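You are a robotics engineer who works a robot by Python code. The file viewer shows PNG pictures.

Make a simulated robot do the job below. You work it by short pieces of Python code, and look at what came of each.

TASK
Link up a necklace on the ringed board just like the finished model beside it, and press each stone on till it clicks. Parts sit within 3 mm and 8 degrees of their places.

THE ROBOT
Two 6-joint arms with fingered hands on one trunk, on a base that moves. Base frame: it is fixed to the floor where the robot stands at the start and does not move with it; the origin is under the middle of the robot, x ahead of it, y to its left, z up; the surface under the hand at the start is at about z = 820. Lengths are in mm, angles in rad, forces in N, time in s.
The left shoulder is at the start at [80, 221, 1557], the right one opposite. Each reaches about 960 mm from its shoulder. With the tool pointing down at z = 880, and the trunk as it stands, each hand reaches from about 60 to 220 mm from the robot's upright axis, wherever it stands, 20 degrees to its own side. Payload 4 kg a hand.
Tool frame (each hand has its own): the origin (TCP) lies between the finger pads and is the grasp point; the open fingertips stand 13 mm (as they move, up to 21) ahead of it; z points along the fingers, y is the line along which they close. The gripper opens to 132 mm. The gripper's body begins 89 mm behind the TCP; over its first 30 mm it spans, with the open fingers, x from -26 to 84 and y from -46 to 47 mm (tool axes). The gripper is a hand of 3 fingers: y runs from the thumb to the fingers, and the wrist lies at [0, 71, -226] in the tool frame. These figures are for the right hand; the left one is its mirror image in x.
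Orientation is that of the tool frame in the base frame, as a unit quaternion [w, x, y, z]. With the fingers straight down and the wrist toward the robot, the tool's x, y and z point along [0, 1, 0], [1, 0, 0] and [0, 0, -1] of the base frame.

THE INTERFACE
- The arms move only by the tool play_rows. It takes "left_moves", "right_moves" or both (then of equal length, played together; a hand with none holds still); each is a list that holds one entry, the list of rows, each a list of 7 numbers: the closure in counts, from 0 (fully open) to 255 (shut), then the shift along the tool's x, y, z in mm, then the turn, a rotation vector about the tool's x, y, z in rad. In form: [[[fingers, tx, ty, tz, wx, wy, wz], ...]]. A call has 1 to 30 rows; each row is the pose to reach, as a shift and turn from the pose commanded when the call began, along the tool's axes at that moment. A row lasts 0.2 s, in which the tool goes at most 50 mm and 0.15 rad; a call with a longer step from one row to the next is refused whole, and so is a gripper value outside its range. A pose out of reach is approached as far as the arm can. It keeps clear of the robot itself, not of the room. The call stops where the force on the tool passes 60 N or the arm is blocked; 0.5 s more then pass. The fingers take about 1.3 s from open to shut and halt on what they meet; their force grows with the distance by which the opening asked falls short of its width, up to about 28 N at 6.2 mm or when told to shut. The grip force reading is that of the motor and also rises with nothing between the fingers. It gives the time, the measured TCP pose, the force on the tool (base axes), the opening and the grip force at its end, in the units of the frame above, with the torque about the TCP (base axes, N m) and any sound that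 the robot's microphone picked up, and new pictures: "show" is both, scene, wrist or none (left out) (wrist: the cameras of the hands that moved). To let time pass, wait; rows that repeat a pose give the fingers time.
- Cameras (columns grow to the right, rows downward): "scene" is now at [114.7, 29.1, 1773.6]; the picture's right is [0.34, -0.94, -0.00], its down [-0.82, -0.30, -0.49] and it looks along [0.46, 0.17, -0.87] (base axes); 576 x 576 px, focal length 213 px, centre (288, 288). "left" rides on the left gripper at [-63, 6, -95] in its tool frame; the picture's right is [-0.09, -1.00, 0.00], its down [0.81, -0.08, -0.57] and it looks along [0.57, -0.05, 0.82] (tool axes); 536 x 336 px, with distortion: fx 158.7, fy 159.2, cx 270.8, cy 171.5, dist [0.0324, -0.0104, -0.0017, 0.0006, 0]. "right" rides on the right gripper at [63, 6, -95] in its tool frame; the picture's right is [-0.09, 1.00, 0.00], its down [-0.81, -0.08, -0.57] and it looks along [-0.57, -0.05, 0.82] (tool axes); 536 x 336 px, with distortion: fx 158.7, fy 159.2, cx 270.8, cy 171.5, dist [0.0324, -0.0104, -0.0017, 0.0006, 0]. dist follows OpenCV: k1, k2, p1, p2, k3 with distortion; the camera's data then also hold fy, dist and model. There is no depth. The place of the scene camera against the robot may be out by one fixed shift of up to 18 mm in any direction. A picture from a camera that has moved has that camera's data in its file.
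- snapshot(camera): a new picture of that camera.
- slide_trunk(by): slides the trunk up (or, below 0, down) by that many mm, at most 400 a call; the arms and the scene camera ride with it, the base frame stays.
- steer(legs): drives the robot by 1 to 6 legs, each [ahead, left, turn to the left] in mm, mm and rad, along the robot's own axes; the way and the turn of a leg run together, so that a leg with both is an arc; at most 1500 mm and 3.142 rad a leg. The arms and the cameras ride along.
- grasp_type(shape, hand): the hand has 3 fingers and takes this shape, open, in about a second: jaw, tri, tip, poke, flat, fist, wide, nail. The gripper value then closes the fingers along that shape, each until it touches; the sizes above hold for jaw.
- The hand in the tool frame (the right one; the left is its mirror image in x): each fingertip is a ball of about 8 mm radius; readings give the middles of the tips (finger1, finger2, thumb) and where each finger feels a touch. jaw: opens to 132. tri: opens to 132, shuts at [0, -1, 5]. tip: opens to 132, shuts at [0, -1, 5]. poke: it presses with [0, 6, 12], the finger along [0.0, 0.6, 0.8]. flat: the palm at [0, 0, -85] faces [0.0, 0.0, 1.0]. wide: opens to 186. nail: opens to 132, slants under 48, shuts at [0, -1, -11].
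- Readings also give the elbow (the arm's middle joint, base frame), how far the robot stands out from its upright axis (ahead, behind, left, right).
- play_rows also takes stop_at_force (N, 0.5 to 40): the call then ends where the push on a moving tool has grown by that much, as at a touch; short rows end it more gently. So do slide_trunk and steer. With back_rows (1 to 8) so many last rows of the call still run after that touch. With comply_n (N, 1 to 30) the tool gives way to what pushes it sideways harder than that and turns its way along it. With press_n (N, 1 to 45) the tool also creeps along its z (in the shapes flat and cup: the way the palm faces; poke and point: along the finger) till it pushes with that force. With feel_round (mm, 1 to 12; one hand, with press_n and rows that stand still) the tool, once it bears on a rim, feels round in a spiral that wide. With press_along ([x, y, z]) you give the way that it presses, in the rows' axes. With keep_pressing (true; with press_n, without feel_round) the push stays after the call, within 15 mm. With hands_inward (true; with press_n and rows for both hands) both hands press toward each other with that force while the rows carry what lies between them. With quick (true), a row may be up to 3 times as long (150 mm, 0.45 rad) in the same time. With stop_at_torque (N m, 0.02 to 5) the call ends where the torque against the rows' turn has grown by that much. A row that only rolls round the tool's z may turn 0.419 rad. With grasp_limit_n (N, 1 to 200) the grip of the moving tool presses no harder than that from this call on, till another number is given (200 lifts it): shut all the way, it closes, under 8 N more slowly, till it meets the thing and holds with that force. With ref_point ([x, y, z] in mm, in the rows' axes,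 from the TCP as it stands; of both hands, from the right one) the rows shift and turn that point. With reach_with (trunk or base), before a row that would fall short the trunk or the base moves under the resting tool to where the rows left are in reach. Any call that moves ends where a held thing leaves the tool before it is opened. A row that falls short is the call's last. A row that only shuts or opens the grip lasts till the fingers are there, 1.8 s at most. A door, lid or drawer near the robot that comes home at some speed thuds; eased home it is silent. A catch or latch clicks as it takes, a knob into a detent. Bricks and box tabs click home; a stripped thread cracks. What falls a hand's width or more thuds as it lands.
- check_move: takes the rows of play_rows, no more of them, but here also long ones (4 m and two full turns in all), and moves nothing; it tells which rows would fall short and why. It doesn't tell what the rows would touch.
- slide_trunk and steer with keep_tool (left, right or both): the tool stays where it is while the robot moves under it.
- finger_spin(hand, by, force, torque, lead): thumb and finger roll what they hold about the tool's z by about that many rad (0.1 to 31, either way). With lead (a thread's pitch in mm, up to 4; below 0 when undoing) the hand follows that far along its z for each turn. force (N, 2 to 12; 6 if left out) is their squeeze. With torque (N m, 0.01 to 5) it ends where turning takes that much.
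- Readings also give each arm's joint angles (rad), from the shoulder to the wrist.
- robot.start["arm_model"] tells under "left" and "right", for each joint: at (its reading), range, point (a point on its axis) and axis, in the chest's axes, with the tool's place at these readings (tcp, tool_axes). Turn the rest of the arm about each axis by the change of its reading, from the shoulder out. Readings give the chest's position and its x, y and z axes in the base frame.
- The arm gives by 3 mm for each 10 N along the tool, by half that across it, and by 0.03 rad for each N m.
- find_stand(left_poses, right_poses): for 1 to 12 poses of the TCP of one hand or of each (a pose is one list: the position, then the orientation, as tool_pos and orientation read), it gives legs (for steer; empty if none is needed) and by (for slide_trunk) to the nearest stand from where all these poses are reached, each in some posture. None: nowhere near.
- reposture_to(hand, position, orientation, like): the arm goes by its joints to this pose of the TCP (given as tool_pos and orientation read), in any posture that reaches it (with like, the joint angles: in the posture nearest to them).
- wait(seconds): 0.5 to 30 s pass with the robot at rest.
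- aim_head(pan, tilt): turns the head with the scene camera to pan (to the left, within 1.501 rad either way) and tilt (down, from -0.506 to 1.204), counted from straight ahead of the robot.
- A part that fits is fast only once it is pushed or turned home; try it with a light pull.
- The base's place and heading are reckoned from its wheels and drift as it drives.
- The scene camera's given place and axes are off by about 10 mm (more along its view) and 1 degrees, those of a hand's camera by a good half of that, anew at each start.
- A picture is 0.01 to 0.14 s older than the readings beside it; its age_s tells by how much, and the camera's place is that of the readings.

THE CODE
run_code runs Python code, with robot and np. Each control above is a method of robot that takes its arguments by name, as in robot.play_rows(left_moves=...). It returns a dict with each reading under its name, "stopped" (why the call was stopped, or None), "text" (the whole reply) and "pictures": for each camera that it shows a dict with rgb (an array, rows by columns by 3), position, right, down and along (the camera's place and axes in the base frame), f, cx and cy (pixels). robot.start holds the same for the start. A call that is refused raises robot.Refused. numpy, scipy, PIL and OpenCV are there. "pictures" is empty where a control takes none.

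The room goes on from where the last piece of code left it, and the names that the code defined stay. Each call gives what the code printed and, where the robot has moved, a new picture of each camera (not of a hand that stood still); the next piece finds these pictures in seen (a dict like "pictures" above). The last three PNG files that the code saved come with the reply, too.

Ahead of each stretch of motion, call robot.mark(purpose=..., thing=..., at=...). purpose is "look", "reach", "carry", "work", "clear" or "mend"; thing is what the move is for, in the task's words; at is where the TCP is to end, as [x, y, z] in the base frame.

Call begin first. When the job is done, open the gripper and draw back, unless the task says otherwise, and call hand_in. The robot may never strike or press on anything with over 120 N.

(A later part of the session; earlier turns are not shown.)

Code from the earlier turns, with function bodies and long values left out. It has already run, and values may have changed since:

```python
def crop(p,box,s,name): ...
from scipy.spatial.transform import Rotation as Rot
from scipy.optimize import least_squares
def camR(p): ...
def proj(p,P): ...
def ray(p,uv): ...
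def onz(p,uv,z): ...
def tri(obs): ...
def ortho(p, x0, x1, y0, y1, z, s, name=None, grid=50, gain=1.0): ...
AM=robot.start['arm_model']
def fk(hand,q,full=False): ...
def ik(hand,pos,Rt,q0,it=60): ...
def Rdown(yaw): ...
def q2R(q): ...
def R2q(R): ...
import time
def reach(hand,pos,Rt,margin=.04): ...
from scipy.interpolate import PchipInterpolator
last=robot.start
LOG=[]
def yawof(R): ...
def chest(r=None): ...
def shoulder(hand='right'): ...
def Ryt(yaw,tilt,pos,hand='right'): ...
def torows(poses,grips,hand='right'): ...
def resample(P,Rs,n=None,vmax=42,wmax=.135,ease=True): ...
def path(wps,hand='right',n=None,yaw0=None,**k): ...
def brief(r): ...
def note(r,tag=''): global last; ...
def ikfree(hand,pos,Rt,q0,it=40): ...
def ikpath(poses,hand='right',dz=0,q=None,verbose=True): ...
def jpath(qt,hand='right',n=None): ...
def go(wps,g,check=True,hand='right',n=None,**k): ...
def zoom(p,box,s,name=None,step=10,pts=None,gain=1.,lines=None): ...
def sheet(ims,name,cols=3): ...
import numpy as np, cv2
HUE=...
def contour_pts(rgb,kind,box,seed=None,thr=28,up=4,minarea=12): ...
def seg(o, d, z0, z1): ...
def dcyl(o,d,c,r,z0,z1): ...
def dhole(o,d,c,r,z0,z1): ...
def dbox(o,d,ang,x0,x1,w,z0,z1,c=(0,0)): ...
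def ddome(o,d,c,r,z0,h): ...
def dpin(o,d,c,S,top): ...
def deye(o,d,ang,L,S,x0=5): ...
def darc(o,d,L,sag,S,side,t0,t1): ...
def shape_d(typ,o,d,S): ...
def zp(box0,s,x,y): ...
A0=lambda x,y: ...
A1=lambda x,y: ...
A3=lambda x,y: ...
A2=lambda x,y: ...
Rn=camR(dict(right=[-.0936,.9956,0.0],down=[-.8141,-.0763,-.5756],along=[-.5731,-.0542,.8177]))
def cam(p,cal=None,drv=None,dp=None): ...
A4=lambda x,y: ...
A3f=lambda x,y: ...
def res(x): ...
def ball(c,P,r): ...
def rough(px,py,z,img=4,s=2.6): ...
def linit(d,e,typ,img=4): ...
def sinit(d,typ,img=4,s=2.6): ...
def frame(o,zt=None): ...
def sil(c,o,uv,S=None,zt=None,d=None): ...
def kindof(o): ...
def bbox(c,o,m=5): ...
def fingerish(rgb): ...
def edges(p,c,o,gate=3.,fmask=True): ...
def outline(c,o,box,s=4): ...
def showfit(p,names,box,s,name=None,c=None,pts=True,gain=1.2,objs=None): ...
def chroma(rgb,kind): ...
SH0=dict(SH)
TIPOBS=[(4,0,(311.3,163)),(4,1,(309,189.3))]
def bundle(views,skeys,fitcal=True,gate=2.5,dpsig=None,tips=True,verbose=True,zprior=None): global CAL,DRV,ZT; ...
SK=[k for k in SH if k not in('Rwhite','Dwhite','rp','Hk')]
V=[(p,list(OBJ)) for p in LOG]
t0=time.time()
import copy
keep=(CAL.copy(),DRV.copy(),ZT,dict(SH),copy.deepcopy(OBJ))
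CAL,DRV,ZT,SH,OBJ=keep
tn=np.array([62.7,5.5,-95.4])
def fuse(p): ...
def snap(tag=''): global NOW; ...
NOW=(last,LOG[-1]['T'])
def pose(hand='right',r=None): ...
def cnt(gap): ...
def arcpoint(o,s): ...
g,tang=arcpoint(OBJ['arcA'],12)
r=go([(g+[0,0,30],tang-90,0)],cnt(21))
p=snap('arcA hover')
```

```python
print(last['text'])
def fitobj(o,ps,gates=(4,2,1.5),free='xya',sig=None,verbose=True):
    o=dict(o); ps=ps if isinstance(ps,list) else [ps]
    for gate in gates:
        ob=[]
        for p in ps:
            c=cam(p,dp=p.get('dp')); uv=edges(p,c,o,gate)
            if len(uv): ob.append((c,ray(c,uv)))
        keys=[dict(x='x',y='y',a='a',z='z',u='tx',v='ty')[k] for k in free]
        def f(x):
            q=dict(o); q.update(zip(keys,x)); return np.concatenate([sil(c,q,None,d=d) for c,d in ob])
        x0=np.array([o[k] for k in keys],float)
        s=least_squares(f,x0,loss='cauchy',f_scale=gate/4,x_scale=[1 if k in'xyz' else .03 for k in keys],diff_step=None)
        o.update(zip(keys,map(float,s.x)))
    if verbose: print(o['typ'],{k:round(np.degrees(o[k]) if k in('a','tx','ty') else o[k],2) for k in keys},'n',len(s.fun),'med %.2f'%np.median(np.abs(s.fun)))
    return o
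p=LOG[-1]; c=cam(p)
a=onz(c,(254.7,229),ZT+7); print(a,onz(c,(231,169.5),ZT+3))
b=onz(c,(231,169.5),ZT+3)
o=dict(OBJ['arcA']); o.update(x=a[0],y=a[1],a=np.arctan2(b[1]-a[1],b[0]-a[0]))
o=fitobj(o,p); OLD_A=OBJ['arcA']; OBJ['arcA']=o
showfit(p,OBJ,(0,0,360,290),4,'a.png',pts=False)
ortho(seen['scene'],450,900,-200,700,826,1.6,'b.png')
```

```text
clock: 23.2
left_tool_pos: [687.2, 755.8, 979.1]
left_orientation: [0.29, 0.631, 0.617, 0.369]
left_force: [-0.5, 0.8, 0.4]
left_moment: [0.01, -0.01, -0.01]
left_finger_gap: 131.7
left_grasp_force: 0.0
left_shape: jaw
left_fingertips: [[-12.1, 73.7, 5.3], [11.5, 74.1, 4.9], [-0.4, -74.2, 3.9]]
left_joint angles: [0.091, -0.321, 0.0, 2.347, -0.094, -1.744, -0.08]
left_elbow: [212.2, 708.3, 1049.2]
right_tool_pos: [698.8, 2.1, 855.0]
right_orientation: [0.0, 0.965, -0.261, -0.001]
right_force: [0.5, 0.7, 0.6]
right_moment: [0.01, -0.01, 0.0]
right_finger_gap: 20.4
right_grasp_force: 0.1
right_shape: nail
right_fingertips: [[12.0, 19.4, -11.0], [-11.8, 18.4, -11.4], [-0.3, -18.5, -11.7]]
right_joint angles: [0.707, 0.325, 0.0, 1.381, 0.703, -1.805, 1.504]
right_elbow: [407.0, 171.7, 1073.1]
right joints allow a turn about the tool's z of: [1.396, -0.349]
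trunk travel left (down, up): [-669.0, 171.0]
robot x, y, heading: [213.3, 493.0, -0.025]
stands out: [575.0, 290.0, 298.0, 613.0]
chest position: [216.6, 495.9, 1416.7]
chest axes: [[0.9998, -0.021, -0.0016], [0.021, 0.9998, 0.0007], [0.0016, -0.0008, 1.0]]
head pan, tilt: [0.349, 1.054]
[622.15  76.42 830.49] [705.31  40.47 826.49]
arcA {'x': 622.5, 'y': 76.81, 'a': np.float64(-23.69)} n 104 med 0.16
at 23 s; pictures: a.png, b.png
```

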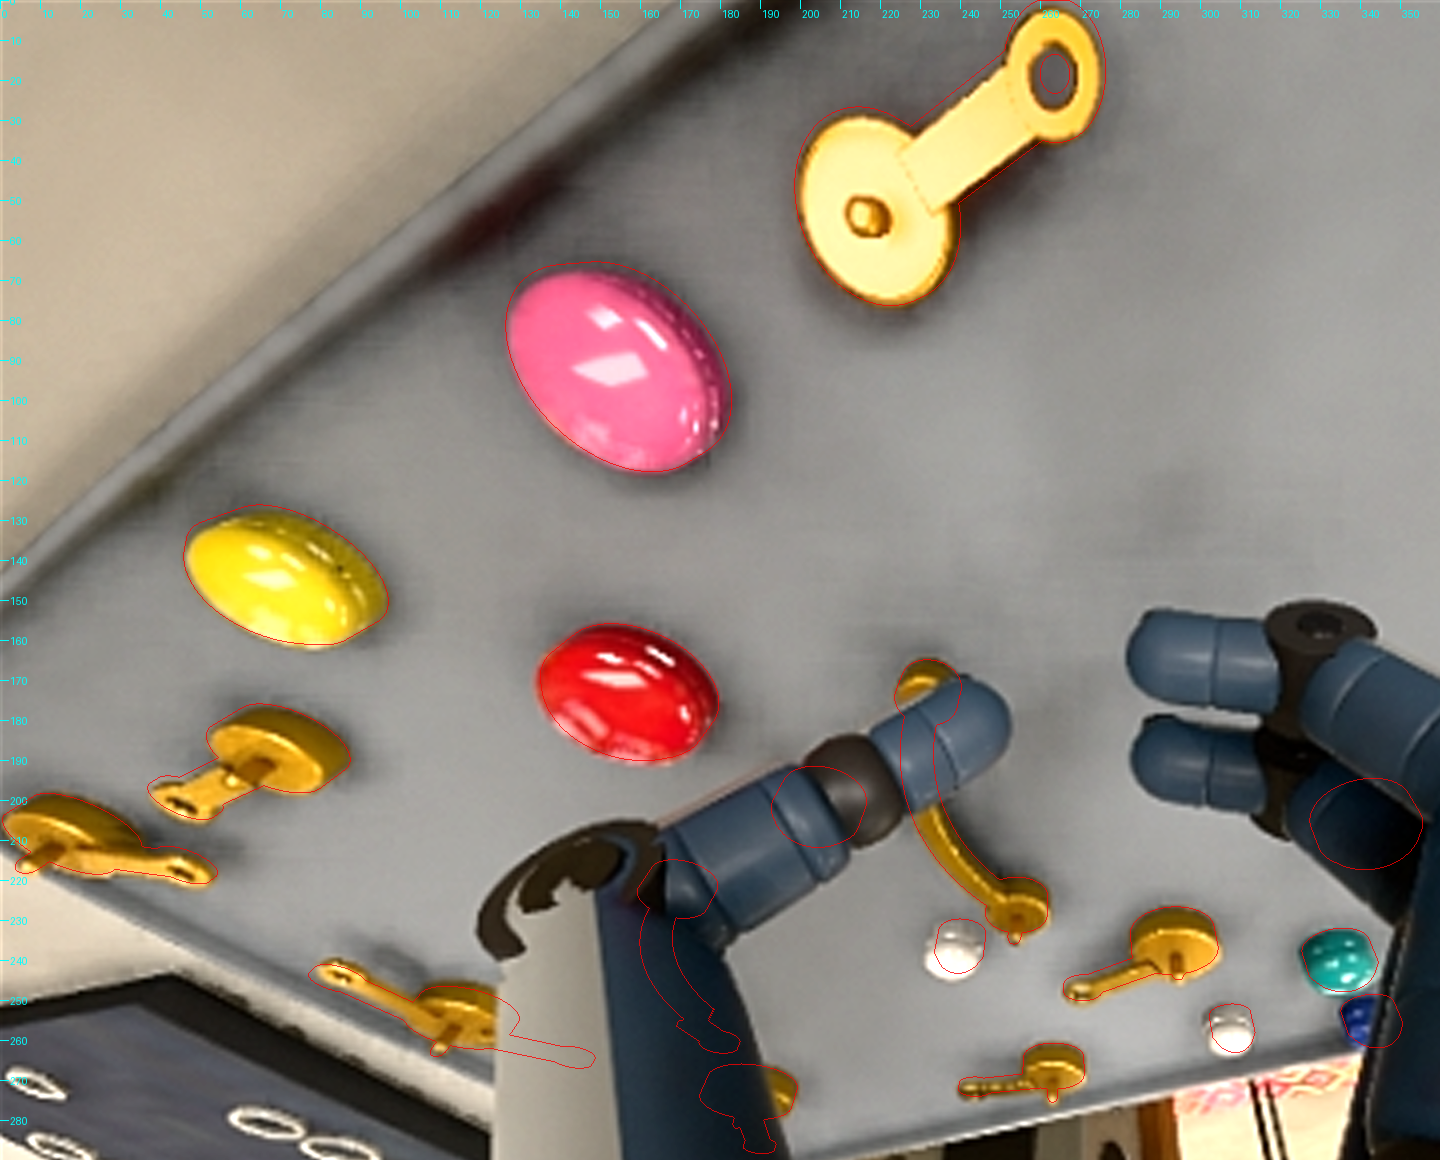

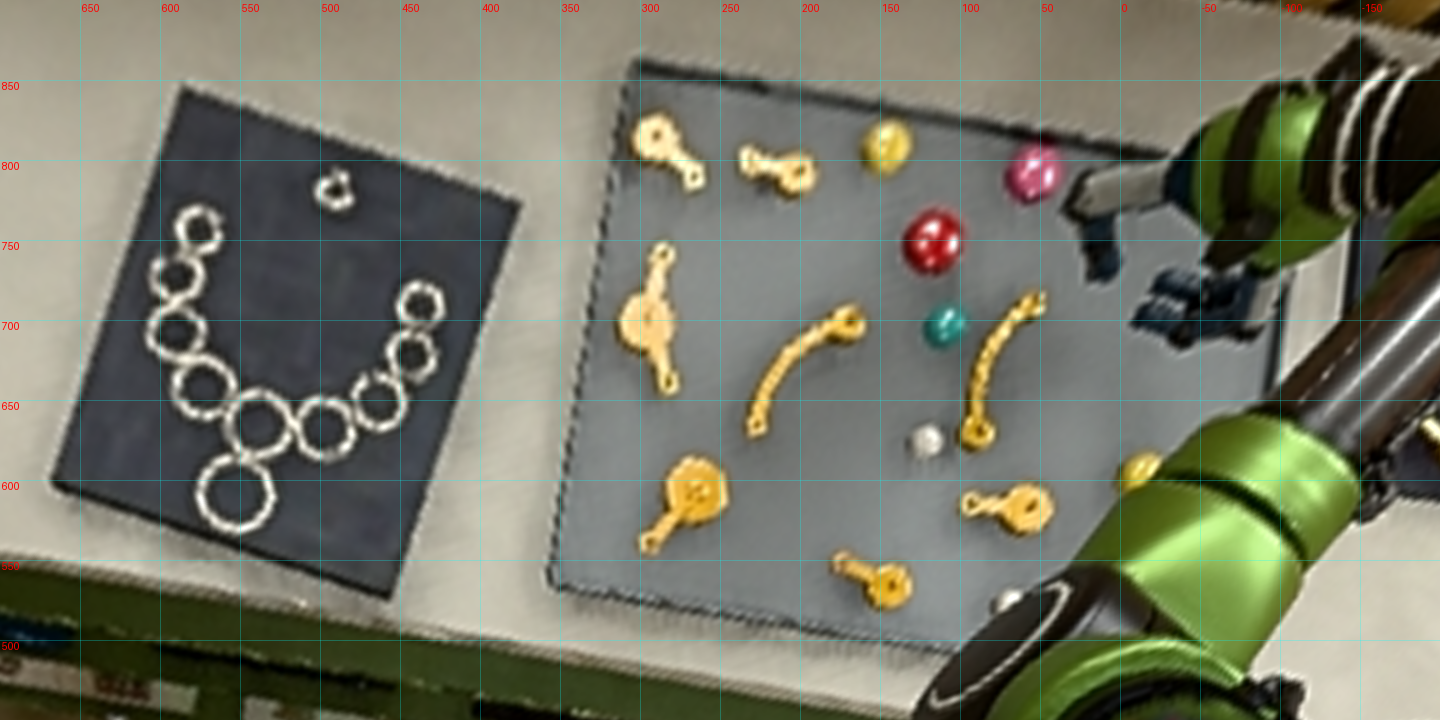

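```python
m=AM['right']; TA=np.array(m['tool_axes']).T
W_t=TA.T@(np.array(m['point'][5])-np.array(m['tcp'])); A_t=TA.T@np.array(m['axis'][6])
L1_=np.linalg.norm(np.array(m['point'][3])-m['point'][1]); L2_=np.linalg.norm(np.array(m['point'][5])-m['point'][3])
def margin(pos,R,sz=None,sh=None):
    """rough margins: wrist pitch (deg), wrist roll (deg), stretch (mm)"""
    S_=(shoulder() if sh is None else sh).copy()
    if sz is not None: S_[2]=sz
    W=pos+R@W_t-[3,0,-3]; d=W-S_; D=np.linalg.norm(d)
    if D>L1_+L2_-.1: return -9,-9,L1_+L2_-D
    h=np.array([d[0],d[1],0]); h/=np.linalg.norm(h); el=np.arctan2(d[2],d@h)+np.arccos((D*D+L2_**2-L1_**2)/(2*D*L2_))
    f=h*np.cos(el)+np.array([0,0,np.sin(el)]); a=R@A_t
    j6=np.degrees(np.arccos(f@a)); n=np.cross(f,a); n/=np.linalg.norm(n); j7=np.degrees(np.arccos(np.clip(n@R[:,0],-1,1)))
    return 115-j6,172-j7,L1_+L2_-D
print(W_t,A_t,margin(*pose()),np.degrees(last['right_joint angles']))
RING={k:np.array(v,float)+[-9,-17] for k,v in dict(C=(782,491),WL=(757,576),BL=(727,590),TL=(693,591),YL=(658,573),P=(634,539),YR=(632,497),TR=(649,464),BR=(679,442),WR=(710,437),R=(592,553)).items()}
def ang(v): return np.degrees(np.arctan2(v[1],v[0]))
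def wrap(a): return (a+180)%360-180
SHO=shoulder(); print(SHO)
def okheights(xy,yaw):
    out=[]
    for sz in range(1380,1561,10):
        if all(min(np.array(margin(np.r_[xy,z],Rdown(np.radians(yaw)),sz,SHO))-[2,1,8])>0 for z in (825,850)): out.append(sz)
    return (out[0],out[-1]) if out else None
OBJ['cen'].update(x=689.,y=279.,a=np.radians(-93))
def options(n,ring,to):
    o=OBJ[n]; at=ang(RING[to]-RING[ring]) if n!='cen' else ang(RING['C']-RING['P']); dl=wrap(at-np.degrees(o['a'])); print(n,'->',ring,'turn %.0f'%dl)
    for side in (-90,90):
        for ph in (-30,-15,0,15,30):
            if n.startswith('arc'):
                s=ph*.6; g,tg=arcpoint(o,s); y0=tg+side; q=dict(o,x=RING[ring][0],y=RING[ring][1],a=np.radians(at)); h=arcpoint(q,s)[0][:2]; g=g[:2]
            else: g=np.array([o['x'],o['y']]); h=RING[ring]; y0=np.degrees(o['a'])+side+ph+(90 if n=='cen' else 0)
            a,b=okheights(g,y0),okheights(h,y0+dl)
            if a and b: print('    side',side,'ph',ph,'rel %.0f %.0f'%(wrap(y0-ang(g-SHO[:2])),wrap(y0+dl-ang(h-SHO[:2]))),a,b)
for a in [('arcA','WL','C'),('arcB','WR','C'),('L3','BL','WL'),('L3','BR','WR'),('L2','BL','WL'),('L2','BR','WR'),('L1','TL','BL'),('L1','TR','BR'),('L6','TL','BL'),('L6','TR','BR'),('L4','YL','TL'),('L4','YR','TR'),('L5','YL','TL'),('L5','YR','TR'),('cen','P','C'),('pend','R','P')]: options(*a)
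```

```text
-23 (1380, 1560) (1430, 1430)
arcB -> WR turn -100
    side -90 ph -30 rel 46 -86 (1490, 1560) (1380, 1560)
    side -90 ph -15 rel 52 -79 (1480, 1560) (1380, 1560)
    side -90 ph 0 rel 58 -73 (1460, 1560) (1380, 1550)
    side -90 ph 15 rel 64 -66 (1440, 1560) (1390, 1530)
    side -90 ph 30 rel 71 -60 (1420, 1560) (1400, 1520)
    side 90 ph -30 rel -134 94 (1380, 1560) (1380, 1560)
    side 90 ph -15 rel -128 101 (1380, 1560) (1380, 1560)
    side 90 ph 0 rel -122 107 (1380, 1560) (1380, 1560)
    side 90 ph 15 rel -116 114 (1380, 1560) (1380, 1560)
    side 90 ph 30 rel -109 120 (1380, 1560) (1380, 1560)
L3 -> BL turn 71
    side -90 ph -15 rel -171 -165 (1380, 1560) (1380, 1560)
    side -90 ph 0 rel -156 -150 (1380, 1560) (1380, 1560)
    side -90 ph 15 rel -141 -135 (1380, 1550) (1380, 1560)
    side -90 ph 30 rel -126 -120 (1380, 1530) (1380, 1560)
    side 90 ph 15 rel 39 45 (1390, 1400) (1420, 1470)
    side 90 ph 30 rel 54 60 (1380, 1420) (1390, 1490)
L3 -> BR turn 87
    side -90 ph -30 rel 174 -151 (1470, 1560) (1380, 1560)
    side -90 ph -15 rel -171 -136 (1380, 1560) (1380, 1560)
    side -90 ph 0 rel -156 -121 (1380, 1560) (1380, 1560)
    side -90 ph 15 rel -141 -106 (1380, 1550) (1380, 1560)
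    side -90 ph 30 rel -126 -91 (1380, 1530) (1380, 1560)
    side 90 ph 15 rel 39 74 (1390, 1400) (1390, 1560)
    side 90 ph 30 rel 54 89 (1380, 1420) (1380, 1560)
L2 -> BL turn -103
    side -90 ph -15 rel -17 -165 (1470, 1480) (1380, 1560)
    side -90 ph 0 rel -2 -150 (1470, 1480) (1380, 1560)
    side -90 ph 15 rel 13 -135 (1470, 1480) (1380, 1560)
    side -90 ph 30 rel 28 -120 (1460, 1490) (1380, 1560)
    side 90 ph -15 rel 163 15 (1380, 1560) (1450, 1450)
    side 90 ph 15 rel -167 45 (1380, 1560) (1420, 1470)
    side 90 ph 30 rel -152 60 (1380, 1560) (1390, 1490)
L2 -> BR turn -88
    side -90 ph -30 rel -32 -151 (1460, 1490) (1380, 1560)
    side -90 ph -15 rel -17 -136 (1470, 1480) (1380, 1560)
    side -90 ph 0 rel -2 -121 (1470, 1480) (1380, 1560)
    side -90 ph 15 rel 13 -106 (1470, 1480) (1380, 1560)
    side -90 ph 30 rel 28 -91 (1460, 1490) (1380, 1560)
    side 90 ph -30 rel 148 29 (1380, 1560) (1510, 1560)
    side 90 ph -15 rel 163 44 (1380, 1560) (1490, 1560)
    side 90 ph 15 rel -167 74 (1380, 1560) (1390, 1560)
    side 90 ph 30 rel -152 89 (1380, 1560) (1380, 1560)
L1 -> TL turn 135
    side -90 ph -30 rel 103 -159 (1380, 1550) (1380, 1560)
    side -90 ph -15 rel 118 -144 (1380, 1560) (1380, 1560)
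    side -90 ph 0 rel 133 -129 (1380, 1560) (1380, 1560)
    side -90 ph 15 rel 148 -114 (1380, 1560) (1380, 1560)
    side -90 ph 30 rel 163 -99 (1380, 1560) (1380, 1560)
    side 90 ph -30 rel -77 21 (1380, 1520) (1470, 1490)
    side 90 ph -15 rel -62 36 (1390, 1500) (1460, 1500)
    side 90 ph 0 rel -47 51 (1430, 1480) (1430, 1510)
    side 90 ph 15 rel -32 66 (1450, 1470) (1380, 1530)
    side 90 ph 30 rel -17 81 (1460, 1460) (1380, 1540)
L1 -> TR turn 100
    side -90 ph -15 rel 118 -167 (1380, 1560) (1380, 1560)
    side -90 ph 0 rel 133 -152 (1380, 1560) (1380, 1560)
    side -90 ph 15 rel 148 -137 (1380, 1560) (1380, 1560)
    side -90 ph 30 rel 163 -122 (1380, 1560) (1380, 1560)
    side 90 ph -30 rel -77 -2 (1380, 1520) (1540, 1560)
    side 90 ph -15 rel -62 13 (1390, 1500) (1530, 1560)
    side 90 ph 0 rel -47 28 (1430, 1480) (1520, 1560)
    side 90 ph 15 rel -32 43 (1450, 1470) (1500, 1560)
    side 90 ph 30 rel -17 58 (1460, 1460) (1460, 1560)
L6 -> TL turn -68
    side -90 ph -30 rel -23 -159 (1550, 1560) (1380, 1560)
    side -90 ph -15 rel -8 -144 (1560, 1560) (1380, 1560)
    side -90 ph 0 rel 7 -129 (1560, 1560) (1380, 1560)
    side -90 ph 15 rel 22 -114 (1550, 1560) (1380, 1560)
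    side -90 ph 30 rel 37 -99 (1530, 1560) (1380, 1560)
    side 90 ph -30 rel 157 21 (1380, 1560) (1470, 1490)
    side 90 ph -15 rel 172 36 (1380, 1560) (1460, 1500)
    side 90 ph 0 rel -173 51 (1380, 1560) (1430, 1510)
    side 90 ph 15 rel -158 66 (1380, 1560) (1380, 1530)
    side 90 ph 30 rel -143 81 (1380, 1560) (1380, 1540)
L6 -> TR turn -103
    side -90 ph -15 rel -8 -167 (1560, 1560) (1380, 1560)
    side -90 ph 0 rel 7 -152 (1560, 1560) (1380, 1560)
    side -90 ph 15 rel 22 -137 (1550, 1560) (1380, 1560)
    side -90 ph 30 rel 37 -122 (1530, 1560) (1380, 1560)
    side 90 ph -30 rel 157 -2 (1380, 1560) (1540, 1560)
    side 90 ph -15 rel 172 13 (1380, 1560) (1530, 1560)
    side 90 ph 0 rel -173 28 (1380, 1560) (1520, 1560)
    side 90 ph 15 rel -158 43 (1380, 1560) (1500, 1560)
    side 90 ph 30 rel -143 58 (1380, 1560) (1460, 1560)
L4 -> YL turn -61
    side -90 ph -30 rel 7 -131 (1540, 1560) (1380, 1560)
    side -90 ph -15 rel 22 -116 (1540, 1560) (1380, 1560)
    side -90 ph 0 rel 37 -101 (1520, 1560) (1380, 1560)
    side -90 ph 15 rel 52 -86 (1480, 1560) (1380, 1560)
    side -90 ph 30 rel 67 -71 (1440, 1560) (1390, 1560)
    side 90 ph -30 rel -173 49 (1380, 1560) (1460, 1550)
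    side 90 ph -15 rel -158 64 (1380, 1560) (1410, 1560)
    side 90 ph 0 rel -143 79 (1380, 1560) (1380, 1560)
    side 90 ph 15 rel -128 94 (1380, 1560) (1380, 1560)
    side 90 ph 30 rel -113 109 (1380, 1560) (1380, 1560)
L4 -> YR turn -151
    side -90 ph -30 rel 7 146 (1540, 1560) (1380, 1560)
    side -90 ph -15 rel 22 161 (1540, 1560) (1380, 1560)
    side -90 ph 0 rel 37 176 (1520, 1560) (1540, 1560)
    side -90 ph 15 rel 52 -169 (1480, 1560) (1380, 1560)
    side -90 ph 30 rel 67 -154 (1440, 1560) (1380, 1560)
    side 90 ph -30 rel -173 -34 (1380, 1560) (1510, 1560)
    side 90 ph -15 rel -158 -19 (1380, 1560) (1530, 1560)
    side 90 ph 0 rel -143 -4 (1380, 1560) (1540, 1560)
    side 90 ph 15 rel -128 11 (1380, 1560) (1530, 1560)
    side 90 ph 30 rel -113 26 (1380, 1560) (1520, 1560)
L5 -> YL turn 87
    side -90 ph -30 rel -124 -131 (1380, 1560) (1380, 1560)
    side -90 ph -15 rel -109 -116 (1380, 1560) (1380, 1560)
    side -90 ph 0 rel -94 -101 (1380, 1560) (1380, 1560)
    side -90 ph 15 rel -79 -86 (1380, 1560) (1380, 1560)
    side -90 ph 30 rel -64 -71 (1440, 1560) (1390, 1560)
    side 90 ph -30 rel 56 49 (1470, 1560) (1460, 1550)
    side 90 ph -15 rel 71 64 (1420, 1560) (1410, 1560)
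    side 90 ph 0 rel 86 79 (1380, 1560) (1380, 1560)
    side 90 ph 15 rel 101 94 (1380, 1560) (1380, 1560)
    side 90 ph 30 rel 116 109 (1380, 1560) (1380, 1560)
L5 -> YR turn -3
    side -90 ph -30 rel -124 146 (1380, 1560) (1380, 1560)
    side -90 ph -15 rel -109 161 (1380, 1560) (1380, 1560)
    side -90 ph 0 rel -94 176 (1380, 1560) (1540, 1560)
    side -90 ph 15 rel -79 -169 (1380, 1560) (1380, 1560)
    side -90 ph 30 rel -64 -154 (1440, 1560) (1380, 1560)
    side 90 ph -30 rel 56 -34 (1470, 1560) (1510, 1560)
    side 90 ph -15 rel 71 -19 (1420, 1560) (1530, 1560)
    side 90 ph 0 rel 86 -4 (1380, 1560) (1540, 1560)
    side 90 ph 15 rel 101 11 (1380, 1560) (1530, 1560)
    side 90 ph 30 rel 116 26 (1380, 1560) (1520, 1560)
cen -> P turn 75
    side -90 ph -30 rel -124 -84 (1380, 1560) (1380, 1560)
    side -90 ph -15 rel -109 -69 (1380, 1560) (1410, 1560)
    side -90 ph 0 rel -94 -54 (1380, 1560) (1460, 1560)
    side -90 ph 15 rel -79 -39 (1380, 1560) (1490, 1560)
    side -90 ph 30 rel -64 -24 (1440, 1560) (1510, 1560)
    side 90 ph -30 rel 56 96 (1460, 1560) (1380, 1560)
    side 90 ph -15 rel 71 111 (1410, 1560) (1380, 1560)
    side 90 ph 0 rel 86 126 (1380, 1560) (1380, 1560)
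    side 90 ph 15 rel 101 141 (1380, 1560) (1380, 1560)
    side 90 ph 30 rel 116 156 (1380, 1560) (1380, 1560)
pend -> R turn -156
    side -90 ph -15 rel 36 -165 (1530, 1560) (1380, 1560)
    side -90 ph 0 rel 51 -150 (1500, 1560) (1380, 1560)
    side -90 ph 15 rel 66 -135 (1450, 1560) (1380, 1560)
    side -90 ph 30 rel 81 -120 (1390, 1560) (1380, 1560)
    side 90 ph -30 rel -159 0 (1380, 1560) (1540, 1560)
    side 90 ph -15 rel -144 15 (1380, 1560) (1530, 1560)
    side 90 ph 0 rel -129 30 (1380, 1560) (1520, 1560)
    side 90 ph 15 rel -114 45 (1380, 1560) (1490, 1560)
    side 90 ph 30 rel -99 60 (1380, 1560) (1450, 1560)
at 23 s; pictures: none, as the robot has not moved
```

```python
from scipy.ndimage import maximum_filter1d,gaussian_filter1d
def plan(wps,n=None,vmax=42,wmax=.135,mj6=3.):
    """wps: (pos, yaw); the yaw is unwrapped through the wrist's free side; leans only as much as the wrist needs"""
    p0,R0=pose(); s=shoulder(); azf=lambda p:ang(p[:2]-s[:2])
    y0=yawof(R0); rel0=wrap(y0-azf(p0)); y0=azf(p0)+rel0
    W=[np.r_[p0,y0]]
    for p,y in wps:
        p=np.array(p,float); W.append(np.r_[p,np.nan if y is None else azf(p)+wrap(y-azf(p))])
    W=np.array(W); dist=np.r_[0,np.cumsum(np.linalg.norm(np.diff(W[:,:3],axis=0),axis=1))]
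    k=~np.isnan(W[:,3]); W[:,3]=np.interp(dist,dist[k],W[k,3])
    d=np.diff(W,axis=0); c=np.maximum(np.linalg.norm(d[:,:3],axis=1)/42,np.abs(d[:,3])/7.7)+1e-3
    u=np.r_[0,np.cumsum(c**.8)]; N=160; uu=np.linspace(0,u[-1],N); F=PchipInterpolator(u,W)(uu)
    need=np.zeros(N)
    for i,f in enumerate(F):
        while need[i]<60 and (margin(f[:3],Ryt(f[3],need[i],f[:3]),sh=s)[0]<mj6): need[i]+=1.5
    e=np.minimum(np.arange(N),np.arange(N)[::-1])
    t=np.maximum(need,gaussian_filter1d(maximum_filter1d(need,13),5)*np.clip(e/14,0,1)); t[0]=0
    E=Rot.from_matrix(Rdown(np.radians(y0)).T@R0).as_rotvec()
    Rs=[Ryt(f[3],ti,f[:3])@Rot.from_rotvec(E*max(0,1-2*i/N)).as_matrix() for i,(f,ti) in enumerate(zip(F,t))]
    if t.max()>0: print('lean up to %.0f, at the end %.0f'%(t.max(),t[-1]))
    return resample(F[:,:3],Rs,n=n,vmax=vmax,wmax=wmax)
def run(ps,g,check=True,**k):
    """plays poses, in as few calls as the row limit allows"""
    gs=[g]*len(ps) if np.isscalar(g) else list(g)
    nch=int(np.ceil(len(ps)/30)); cut=np.linspace(0,len(ps),nch+1).round().astype(int)
    if check: ikpath(ps)
    for a,b in zip(cut[:-1],cut[1:]):
        rows=torows(ps[a:b],gs[a:b])
        for i in range(1,len(rows)):
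            w=np.array(rows[i][4:]); n_=np.linalg.norm(w)
            if n_>2 and np.linalg.norm(w-rows[i-1][4:])>2: rows[i][4:]=list(map(float,w*(1-2*np.pi/n_)))
        if check:
            c=robot.check_move(right_moves=[rows])
            if 'every row' not in c['text']: print(c['text']); raise RuntimeError('out of reach')
        r=note(robot.play_rows(right_moves=[rows],**k))
        extra=[l for l in r['text'].split('\n') if not l.startswith(('clock','left','right_','right joints','trunk','robot x','stands','chest','head'))]
        if extra: print('  >>',extra)
        if r['stopped']: break
    return r
g,tang=arcpoint(OBJ['arcA'],-5); print(g,tang,okheights(g[:2],tang-90))
robot.mark(purpose='reach',thing='first arc link',at=list(g+[0,0,4]))
r=run(plan([(g+[0,0,26],tang-90)]),cnt(20))
p=snap('arcA hover2'); o=fitobj(OBJ['arcA'],p)
showfit(p,[o,'teal1'],(170,80,370,250),6,'a.png')
```

```text
[662.49  73.24 823.49] -19.887200283397068 (1380, 1560)
ik err max 0.1 qmin [ 0.63  0.15  0.    1.43  0.7  -1.91  1.46] qmax [ 0.69  0.29  0.    1.6   0.7  -1.83  1.5 ] end [ 0.63  0.15  0.    1.6   0.7  -1.91  1.46]
t 24.4 stop None | pos [661.4  72.4 850.7] yaw -110.1 z [ 0.01 -0.01 -1.  ] F [-0.8, -0.2, -0.5] gap 20.6 grip 0.1 {}
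arcA {'x': 622.66, 'y': 75.84, 'a': np.float64(-23.69)} n 231 med 0.13
at 24 s; pictures: scene, right, a.png
```

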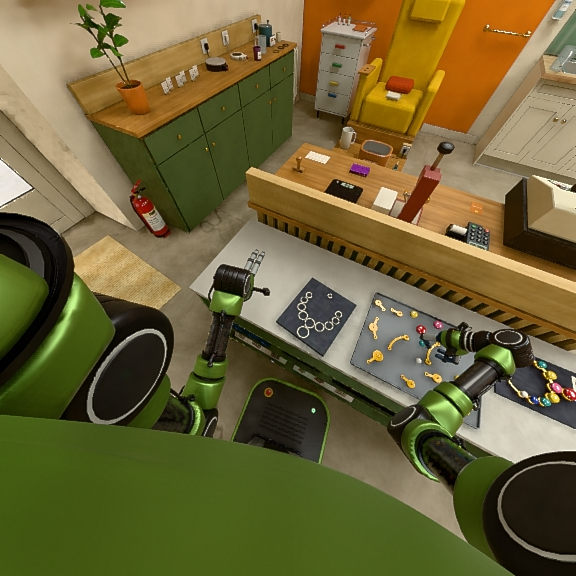

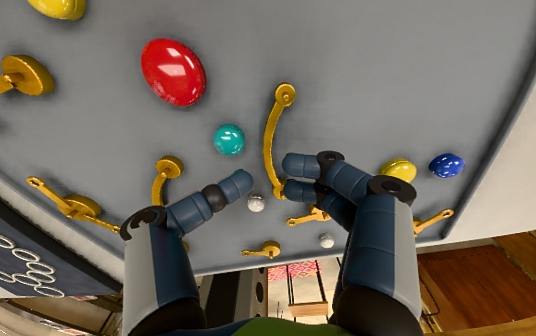

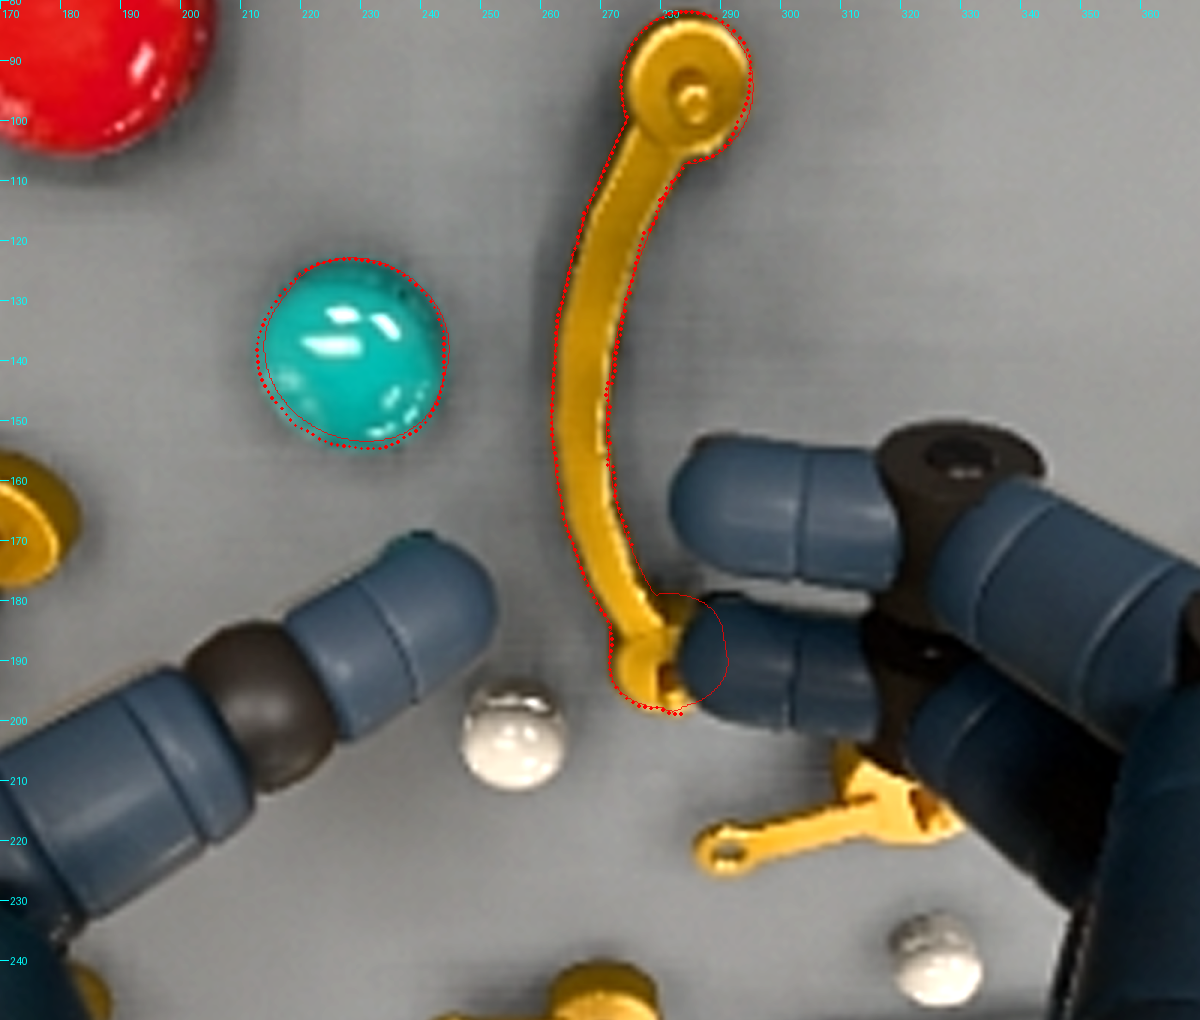

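```python
OBJ['arcA']=o
g,tang=arcpoint(o,-5); Rg=Rdown(np.radians(tang-90))
def line(p1,R1=None,step=10,n=None,ease=True):
    p0,R0=pose(); R1=R0 if R1 is None else R1
    return resample([p0,np.array(p1,float)],[R0,R1],n=n,vmax=step,ease=ease)
r=run(line(g+[0,0,2],Rg,step=12),cnt(20),check=False)
r=run([pose()]*3,cnt(20),check=False,press_n=3)
print(r['text'])
p=snap('arcA down'); o2=fitobj(OBJ['arcA'],p)
showfit(p,[o2,'teal1'],(170,60,370,250),6,'a.png')
```

```text
t 25.6 stop None | pos [663.4  71.5 827.5] yaw -109.6 z [ 0.  0. -1.] F [0.3, 0.5, 0.5] gap 20.6 grip 0.1 {}
t 26.7 stop None | pos [661.8  73.5 822.7] yaw -109.7 z [ 0.  0. -1.] F [-0.2, 0.6, 3.1] gap 20.7 grip 0.2 {'right_touch': [None, None, [0.3, -16.6, -2.7]]}
clock: 26.7
left_tool_pos: [686.4, 755.6, 981.1]
left_orientation: [0.29, 0.631, 0.617, 0.369]
left_force: [-0.1, -0.8, -0.5]
left_mean force: [0.12, 0.2, -0.1]
left_moment: [0.03, -0.04, -0.02]
left_finger_gap: 131.7
left_grasp_force: 0.1
left_shape: jaw
left_fingertips: [[-12.1, 73.7, 5.3], [11.5, 74.1, 4.9], [-0.4, -74.2, 3.9]]
left_joint angles: [0.091, -0.321, 0.0, 2.347, -0.094, -1.744, -0.08]
left_elbow: [218.6, 711.2, 1050.9]
right_tool_pos: [661.8, 73.5, 822.7]
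right_orientation: [-0.002, 0.985, -0.171, 0.0]
right_force: [-0.2, 0.6, 3.1]
right_mean force: [-0.5, -0.01, 0.87]
right_moment: [0.05, -0.02, 0.03]
right_finger_gap: 20.7
right_grasp_force: 0.2
right_shape: nail
right_fingertips: [[12.0, 19.4, -11.0], [-12.1, 18.1, -10.7], [-0.3, -18.5, -11.7]]
right_touch: [-, -, [0.3, -16.6, -2.7]]
right_joint angles: [0.637, 0.154, 0.0, 1.52, 0.695, -1.854, 1.393]
right_elbow: [365.2, 217.2, 1054.2]
right joints allow a turn about the tool's z of: [1.571, -0.175]
trunk travel left (down, up): [-669.0, 171.0]
robot x, y, heading: [213.3, 493.0, -0.025]
stands out: [542.0, 290.0, 298.0, 549.0]
chest position: [215.2, 496.3, 1416.2]
chest axes: [[0.9998, -0.0211, -0.001], [0.0211, 0.9998, 0.0003], [0.001, -0.0003, 1.0]]
head pan, tilt: [0.349, 1.054]
arcA {'x': 622.54, 'y': 76.0, 'a': np.float64(-23.57)} n 249 med 0.14
at 27 s; pictures: scene, right, a.png
```

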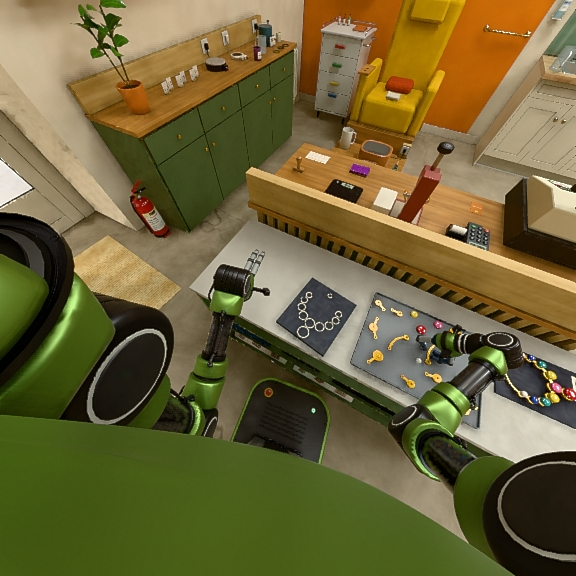

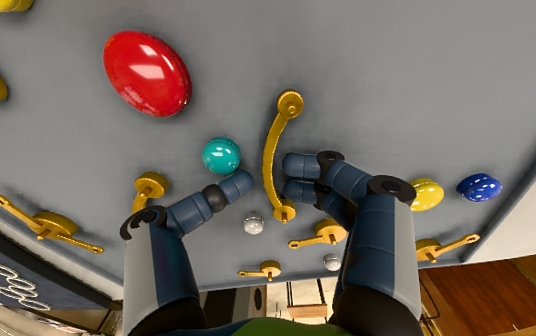

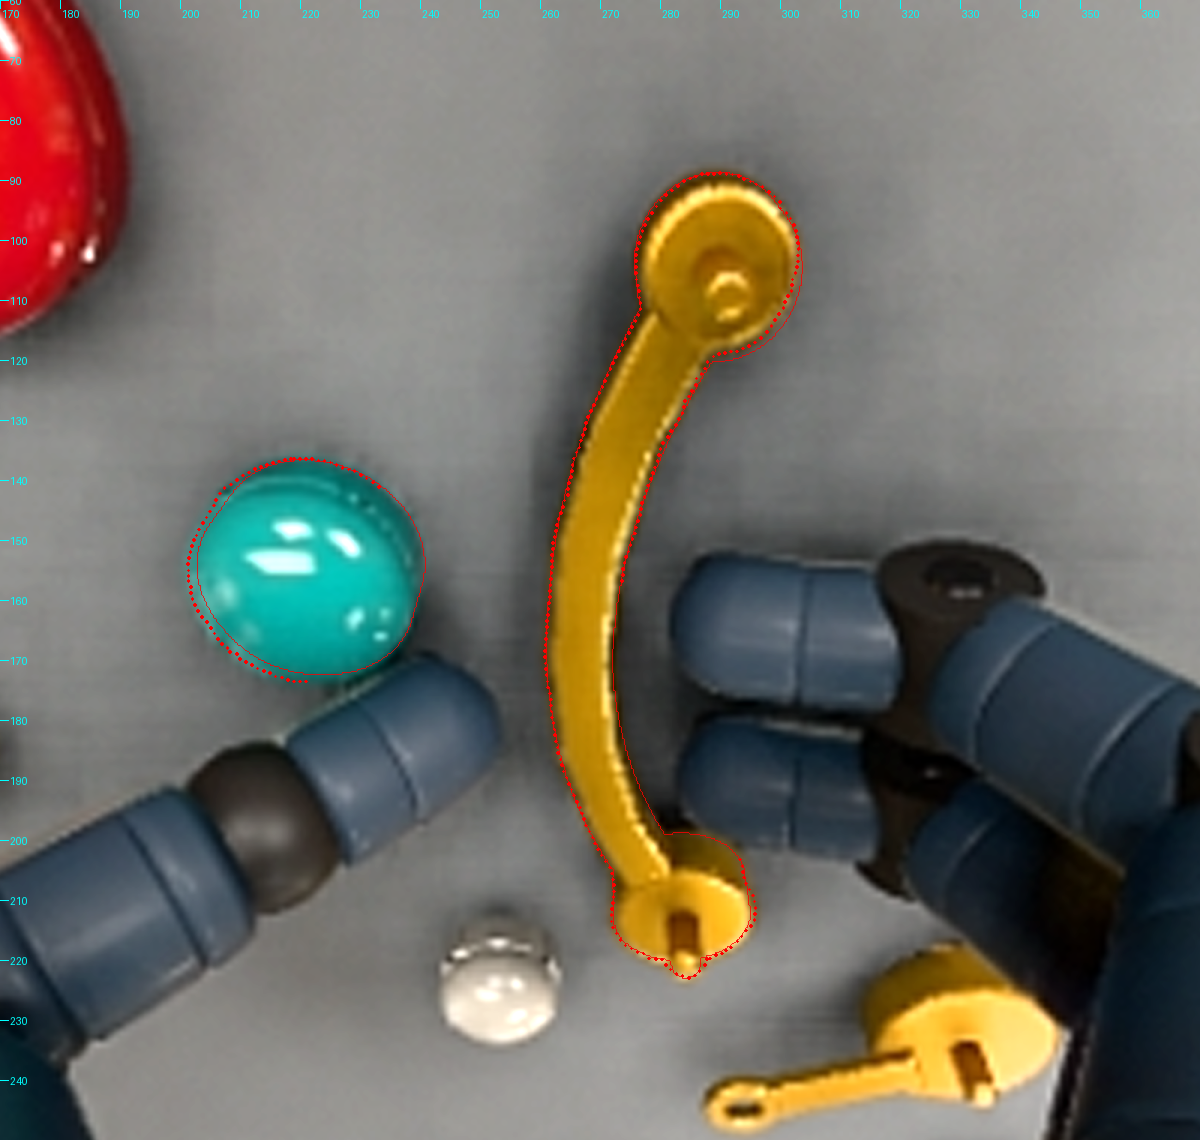

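```python
TOUCH=[(len(LOG)-1,-2.7)]
r=run([pose()]*2,255,check=False,press_n=3,grasp_limit_n=5)
print(r['right_fingertips'])
p=snap('arcA shut')
p0,R0=pose()
robot.mark(purpose='carry',thing='first arc link',at=[772,522,830])
r=run([(p0+[0,0,z],R0) for z in (6,14,22)],255,check=False)
p2=snap('arcA lifted'); print(r['right_fingertips'])
sheet([zoom(p,(220,70,340,240),5.5,gain=1.2),zoom(p2,(220,70,340,240),5.5,gain=1.2)],'a.png')
```

```text
t 28.1 stop None | pos [661.8  71.8 823.3] yaw -109.7 z [ 0.  0. -1.] F [0.5, 0.5, 2.9] gap 4.7 grip 5.2 {'right_touch': [[13.0, 3.1, -10.5], [-12.7, 4.5, -10.9], [0.4, -6.1, -7.6]]}
[[12.6, 9.2, -11.0], [-12.1, 10.1, -10.8], [-0.3, -10.3, -11.8]]
t 29.5 stop None | pos [663.   71.6 844.1] yaw -109.7 z [ 0.  0. -1.] F [0.0, 0.6, 0.1] gap 4.5 grip 5.5 {'right_touch': [[13.5, 4.6, -11.0], [-12.6, 3.8, -10.2], [0.1, -3.8, -9.8]]}
[[12.6, 9.2, -11.0], [-12.1, 10.1, -10.8], [-0.3, -10.3, -11.8]]
at 29 s; pictures: scene, right, a.png
```

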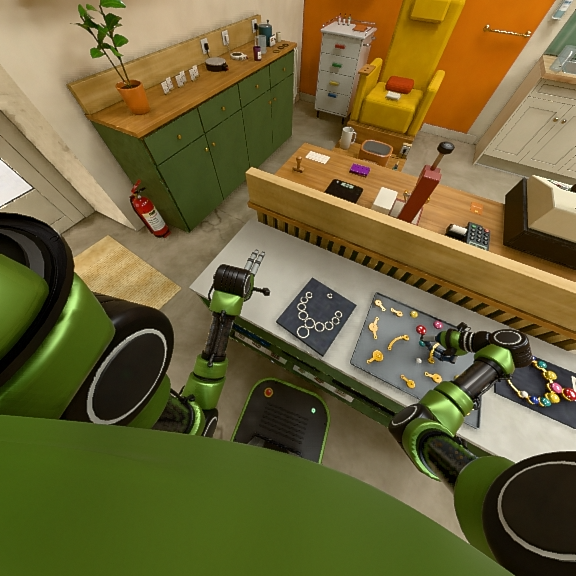

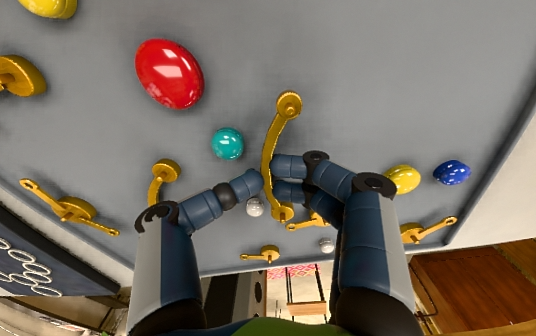

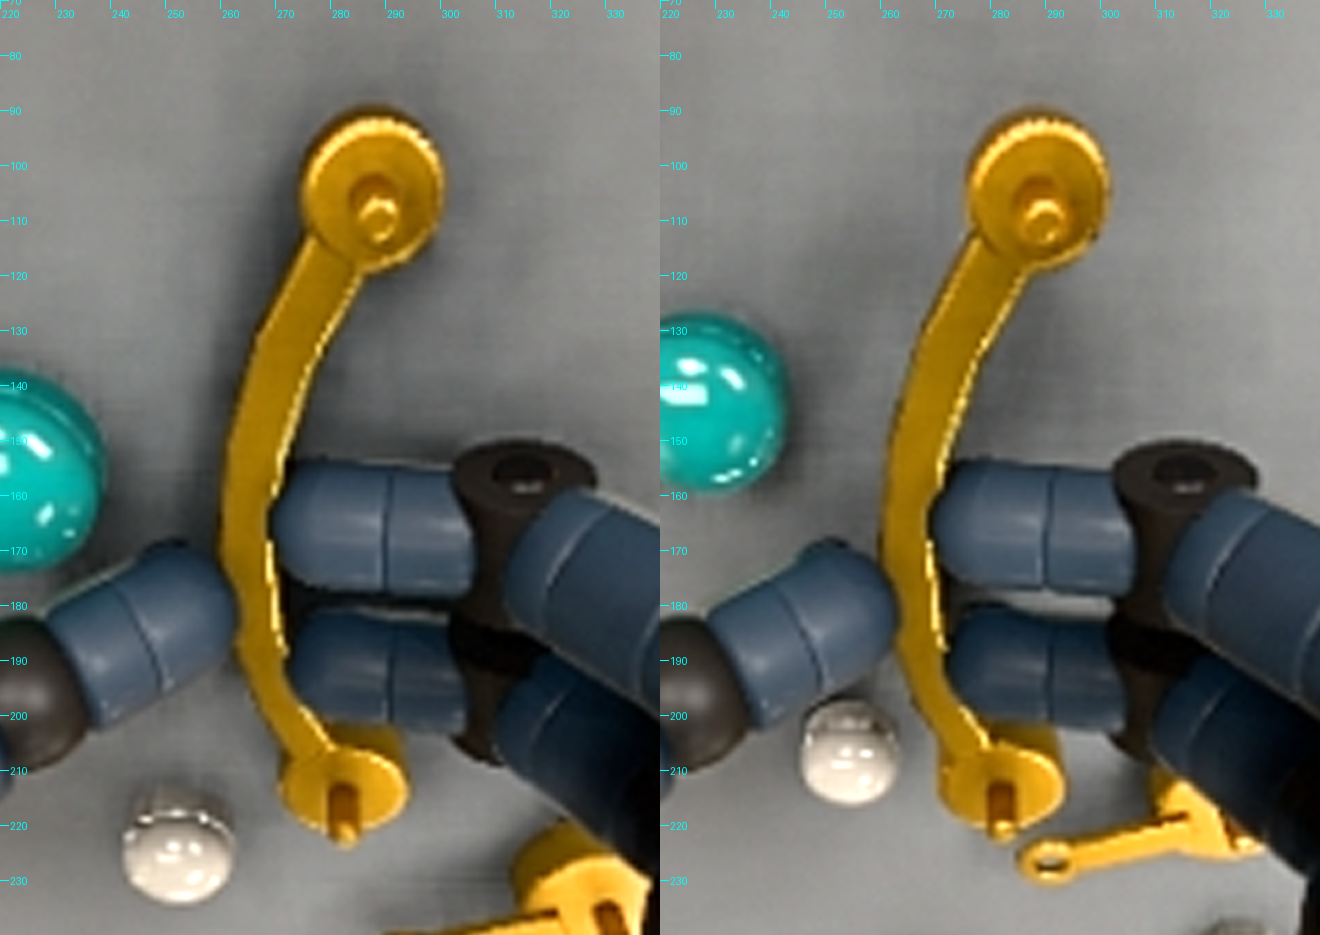

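```python
r=note(robot.slide_trunk(by=46)); snap('arcA up')
at=ang(RING['C']-RING['WL']); q=dict(OBJ['arcA'],x=RING['WL'][0],y=RING['WL'][1],a=np.radians(at),z=828.)
h,tang=arcpoint(q,-5); print(h,tang,wrap(tang-90-ang(h[:2]-shoulder()[:2])))
hov=h+[0,0,38]
yw=tang-90
print(margin(hov,Rdown(np.radians(yw))),margin(hov,Rdown(np.radians(yw-3))))
ps=plan([([720,300,905],None),(hov,yw-3)]); print(len(ps))
r=run(ps,255)
p=snap('arcA over board'); zoom(p,(0,0,536,336),2.7,'a.png',step=20)
```

```text
t 30.8 stop None | pos [662.4  72.6 890.1] yaw -109.7 z [ 0.  0. -1.] F [-0.4, 0.2, -0.7] gap 4.5 grip 4.8 {'right_touch': [[13.5, 4.3, -11.1], [-13.6, 4.7, -9.9], [-0.1, -3.8, -10.1]]}
[771.02 526.11 828.  ] -69.81203889634477 172.5037514815632
(np.float64(66.91395658680644), np.float64(3.8245816188478727), np.float64(119.77220248386539)) (np.float64(66.41778044281796), np.float64(8.375605293577877), np.float64(119.23765847105199))
lean up to 27, at the end 0
43
ik err max 0.0 qmin [-0.53 -0.02  0.    1.38 -0.71 -2.06 -2.88] qmax [ 0.62  0.25  0.    1.85  0.7  -0.96  1.39] end [-0.53  0.25  0.    1.38 -0.17 -0.96 -2.88]
right hand would fall short: row 11, 12, 13, 14, 15, 16, 17, 18, 19 (row 11: joint 5 at its end (1 is at the shoulder); short by 6.0 mm and 0.07 rad; another posture of the arm reaches the last pose; with reach_with the robot looks for a place from which the rows are in reach)
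right fingertips at the last pose, as now bent (base frame): [[715.0, 322.0, 915.0], [732.0, 307.0, 921.0], [711.0, 299.0, 913.0]]
Traceback (most recent call last):
  File "code26", line 9, in <module>
    r=run(ps,255)
  File "code23", line 35, in run
    if 'every row' not in c['text']: print(c['text']); raise RuntimeError('out of reach')
                                                       ^^^^^^^^^^^^^^^^^^^^^^^^^^^^^^^^^^
RuntimeError: out of reach
at 31 s; pictures: scene, right, left
```

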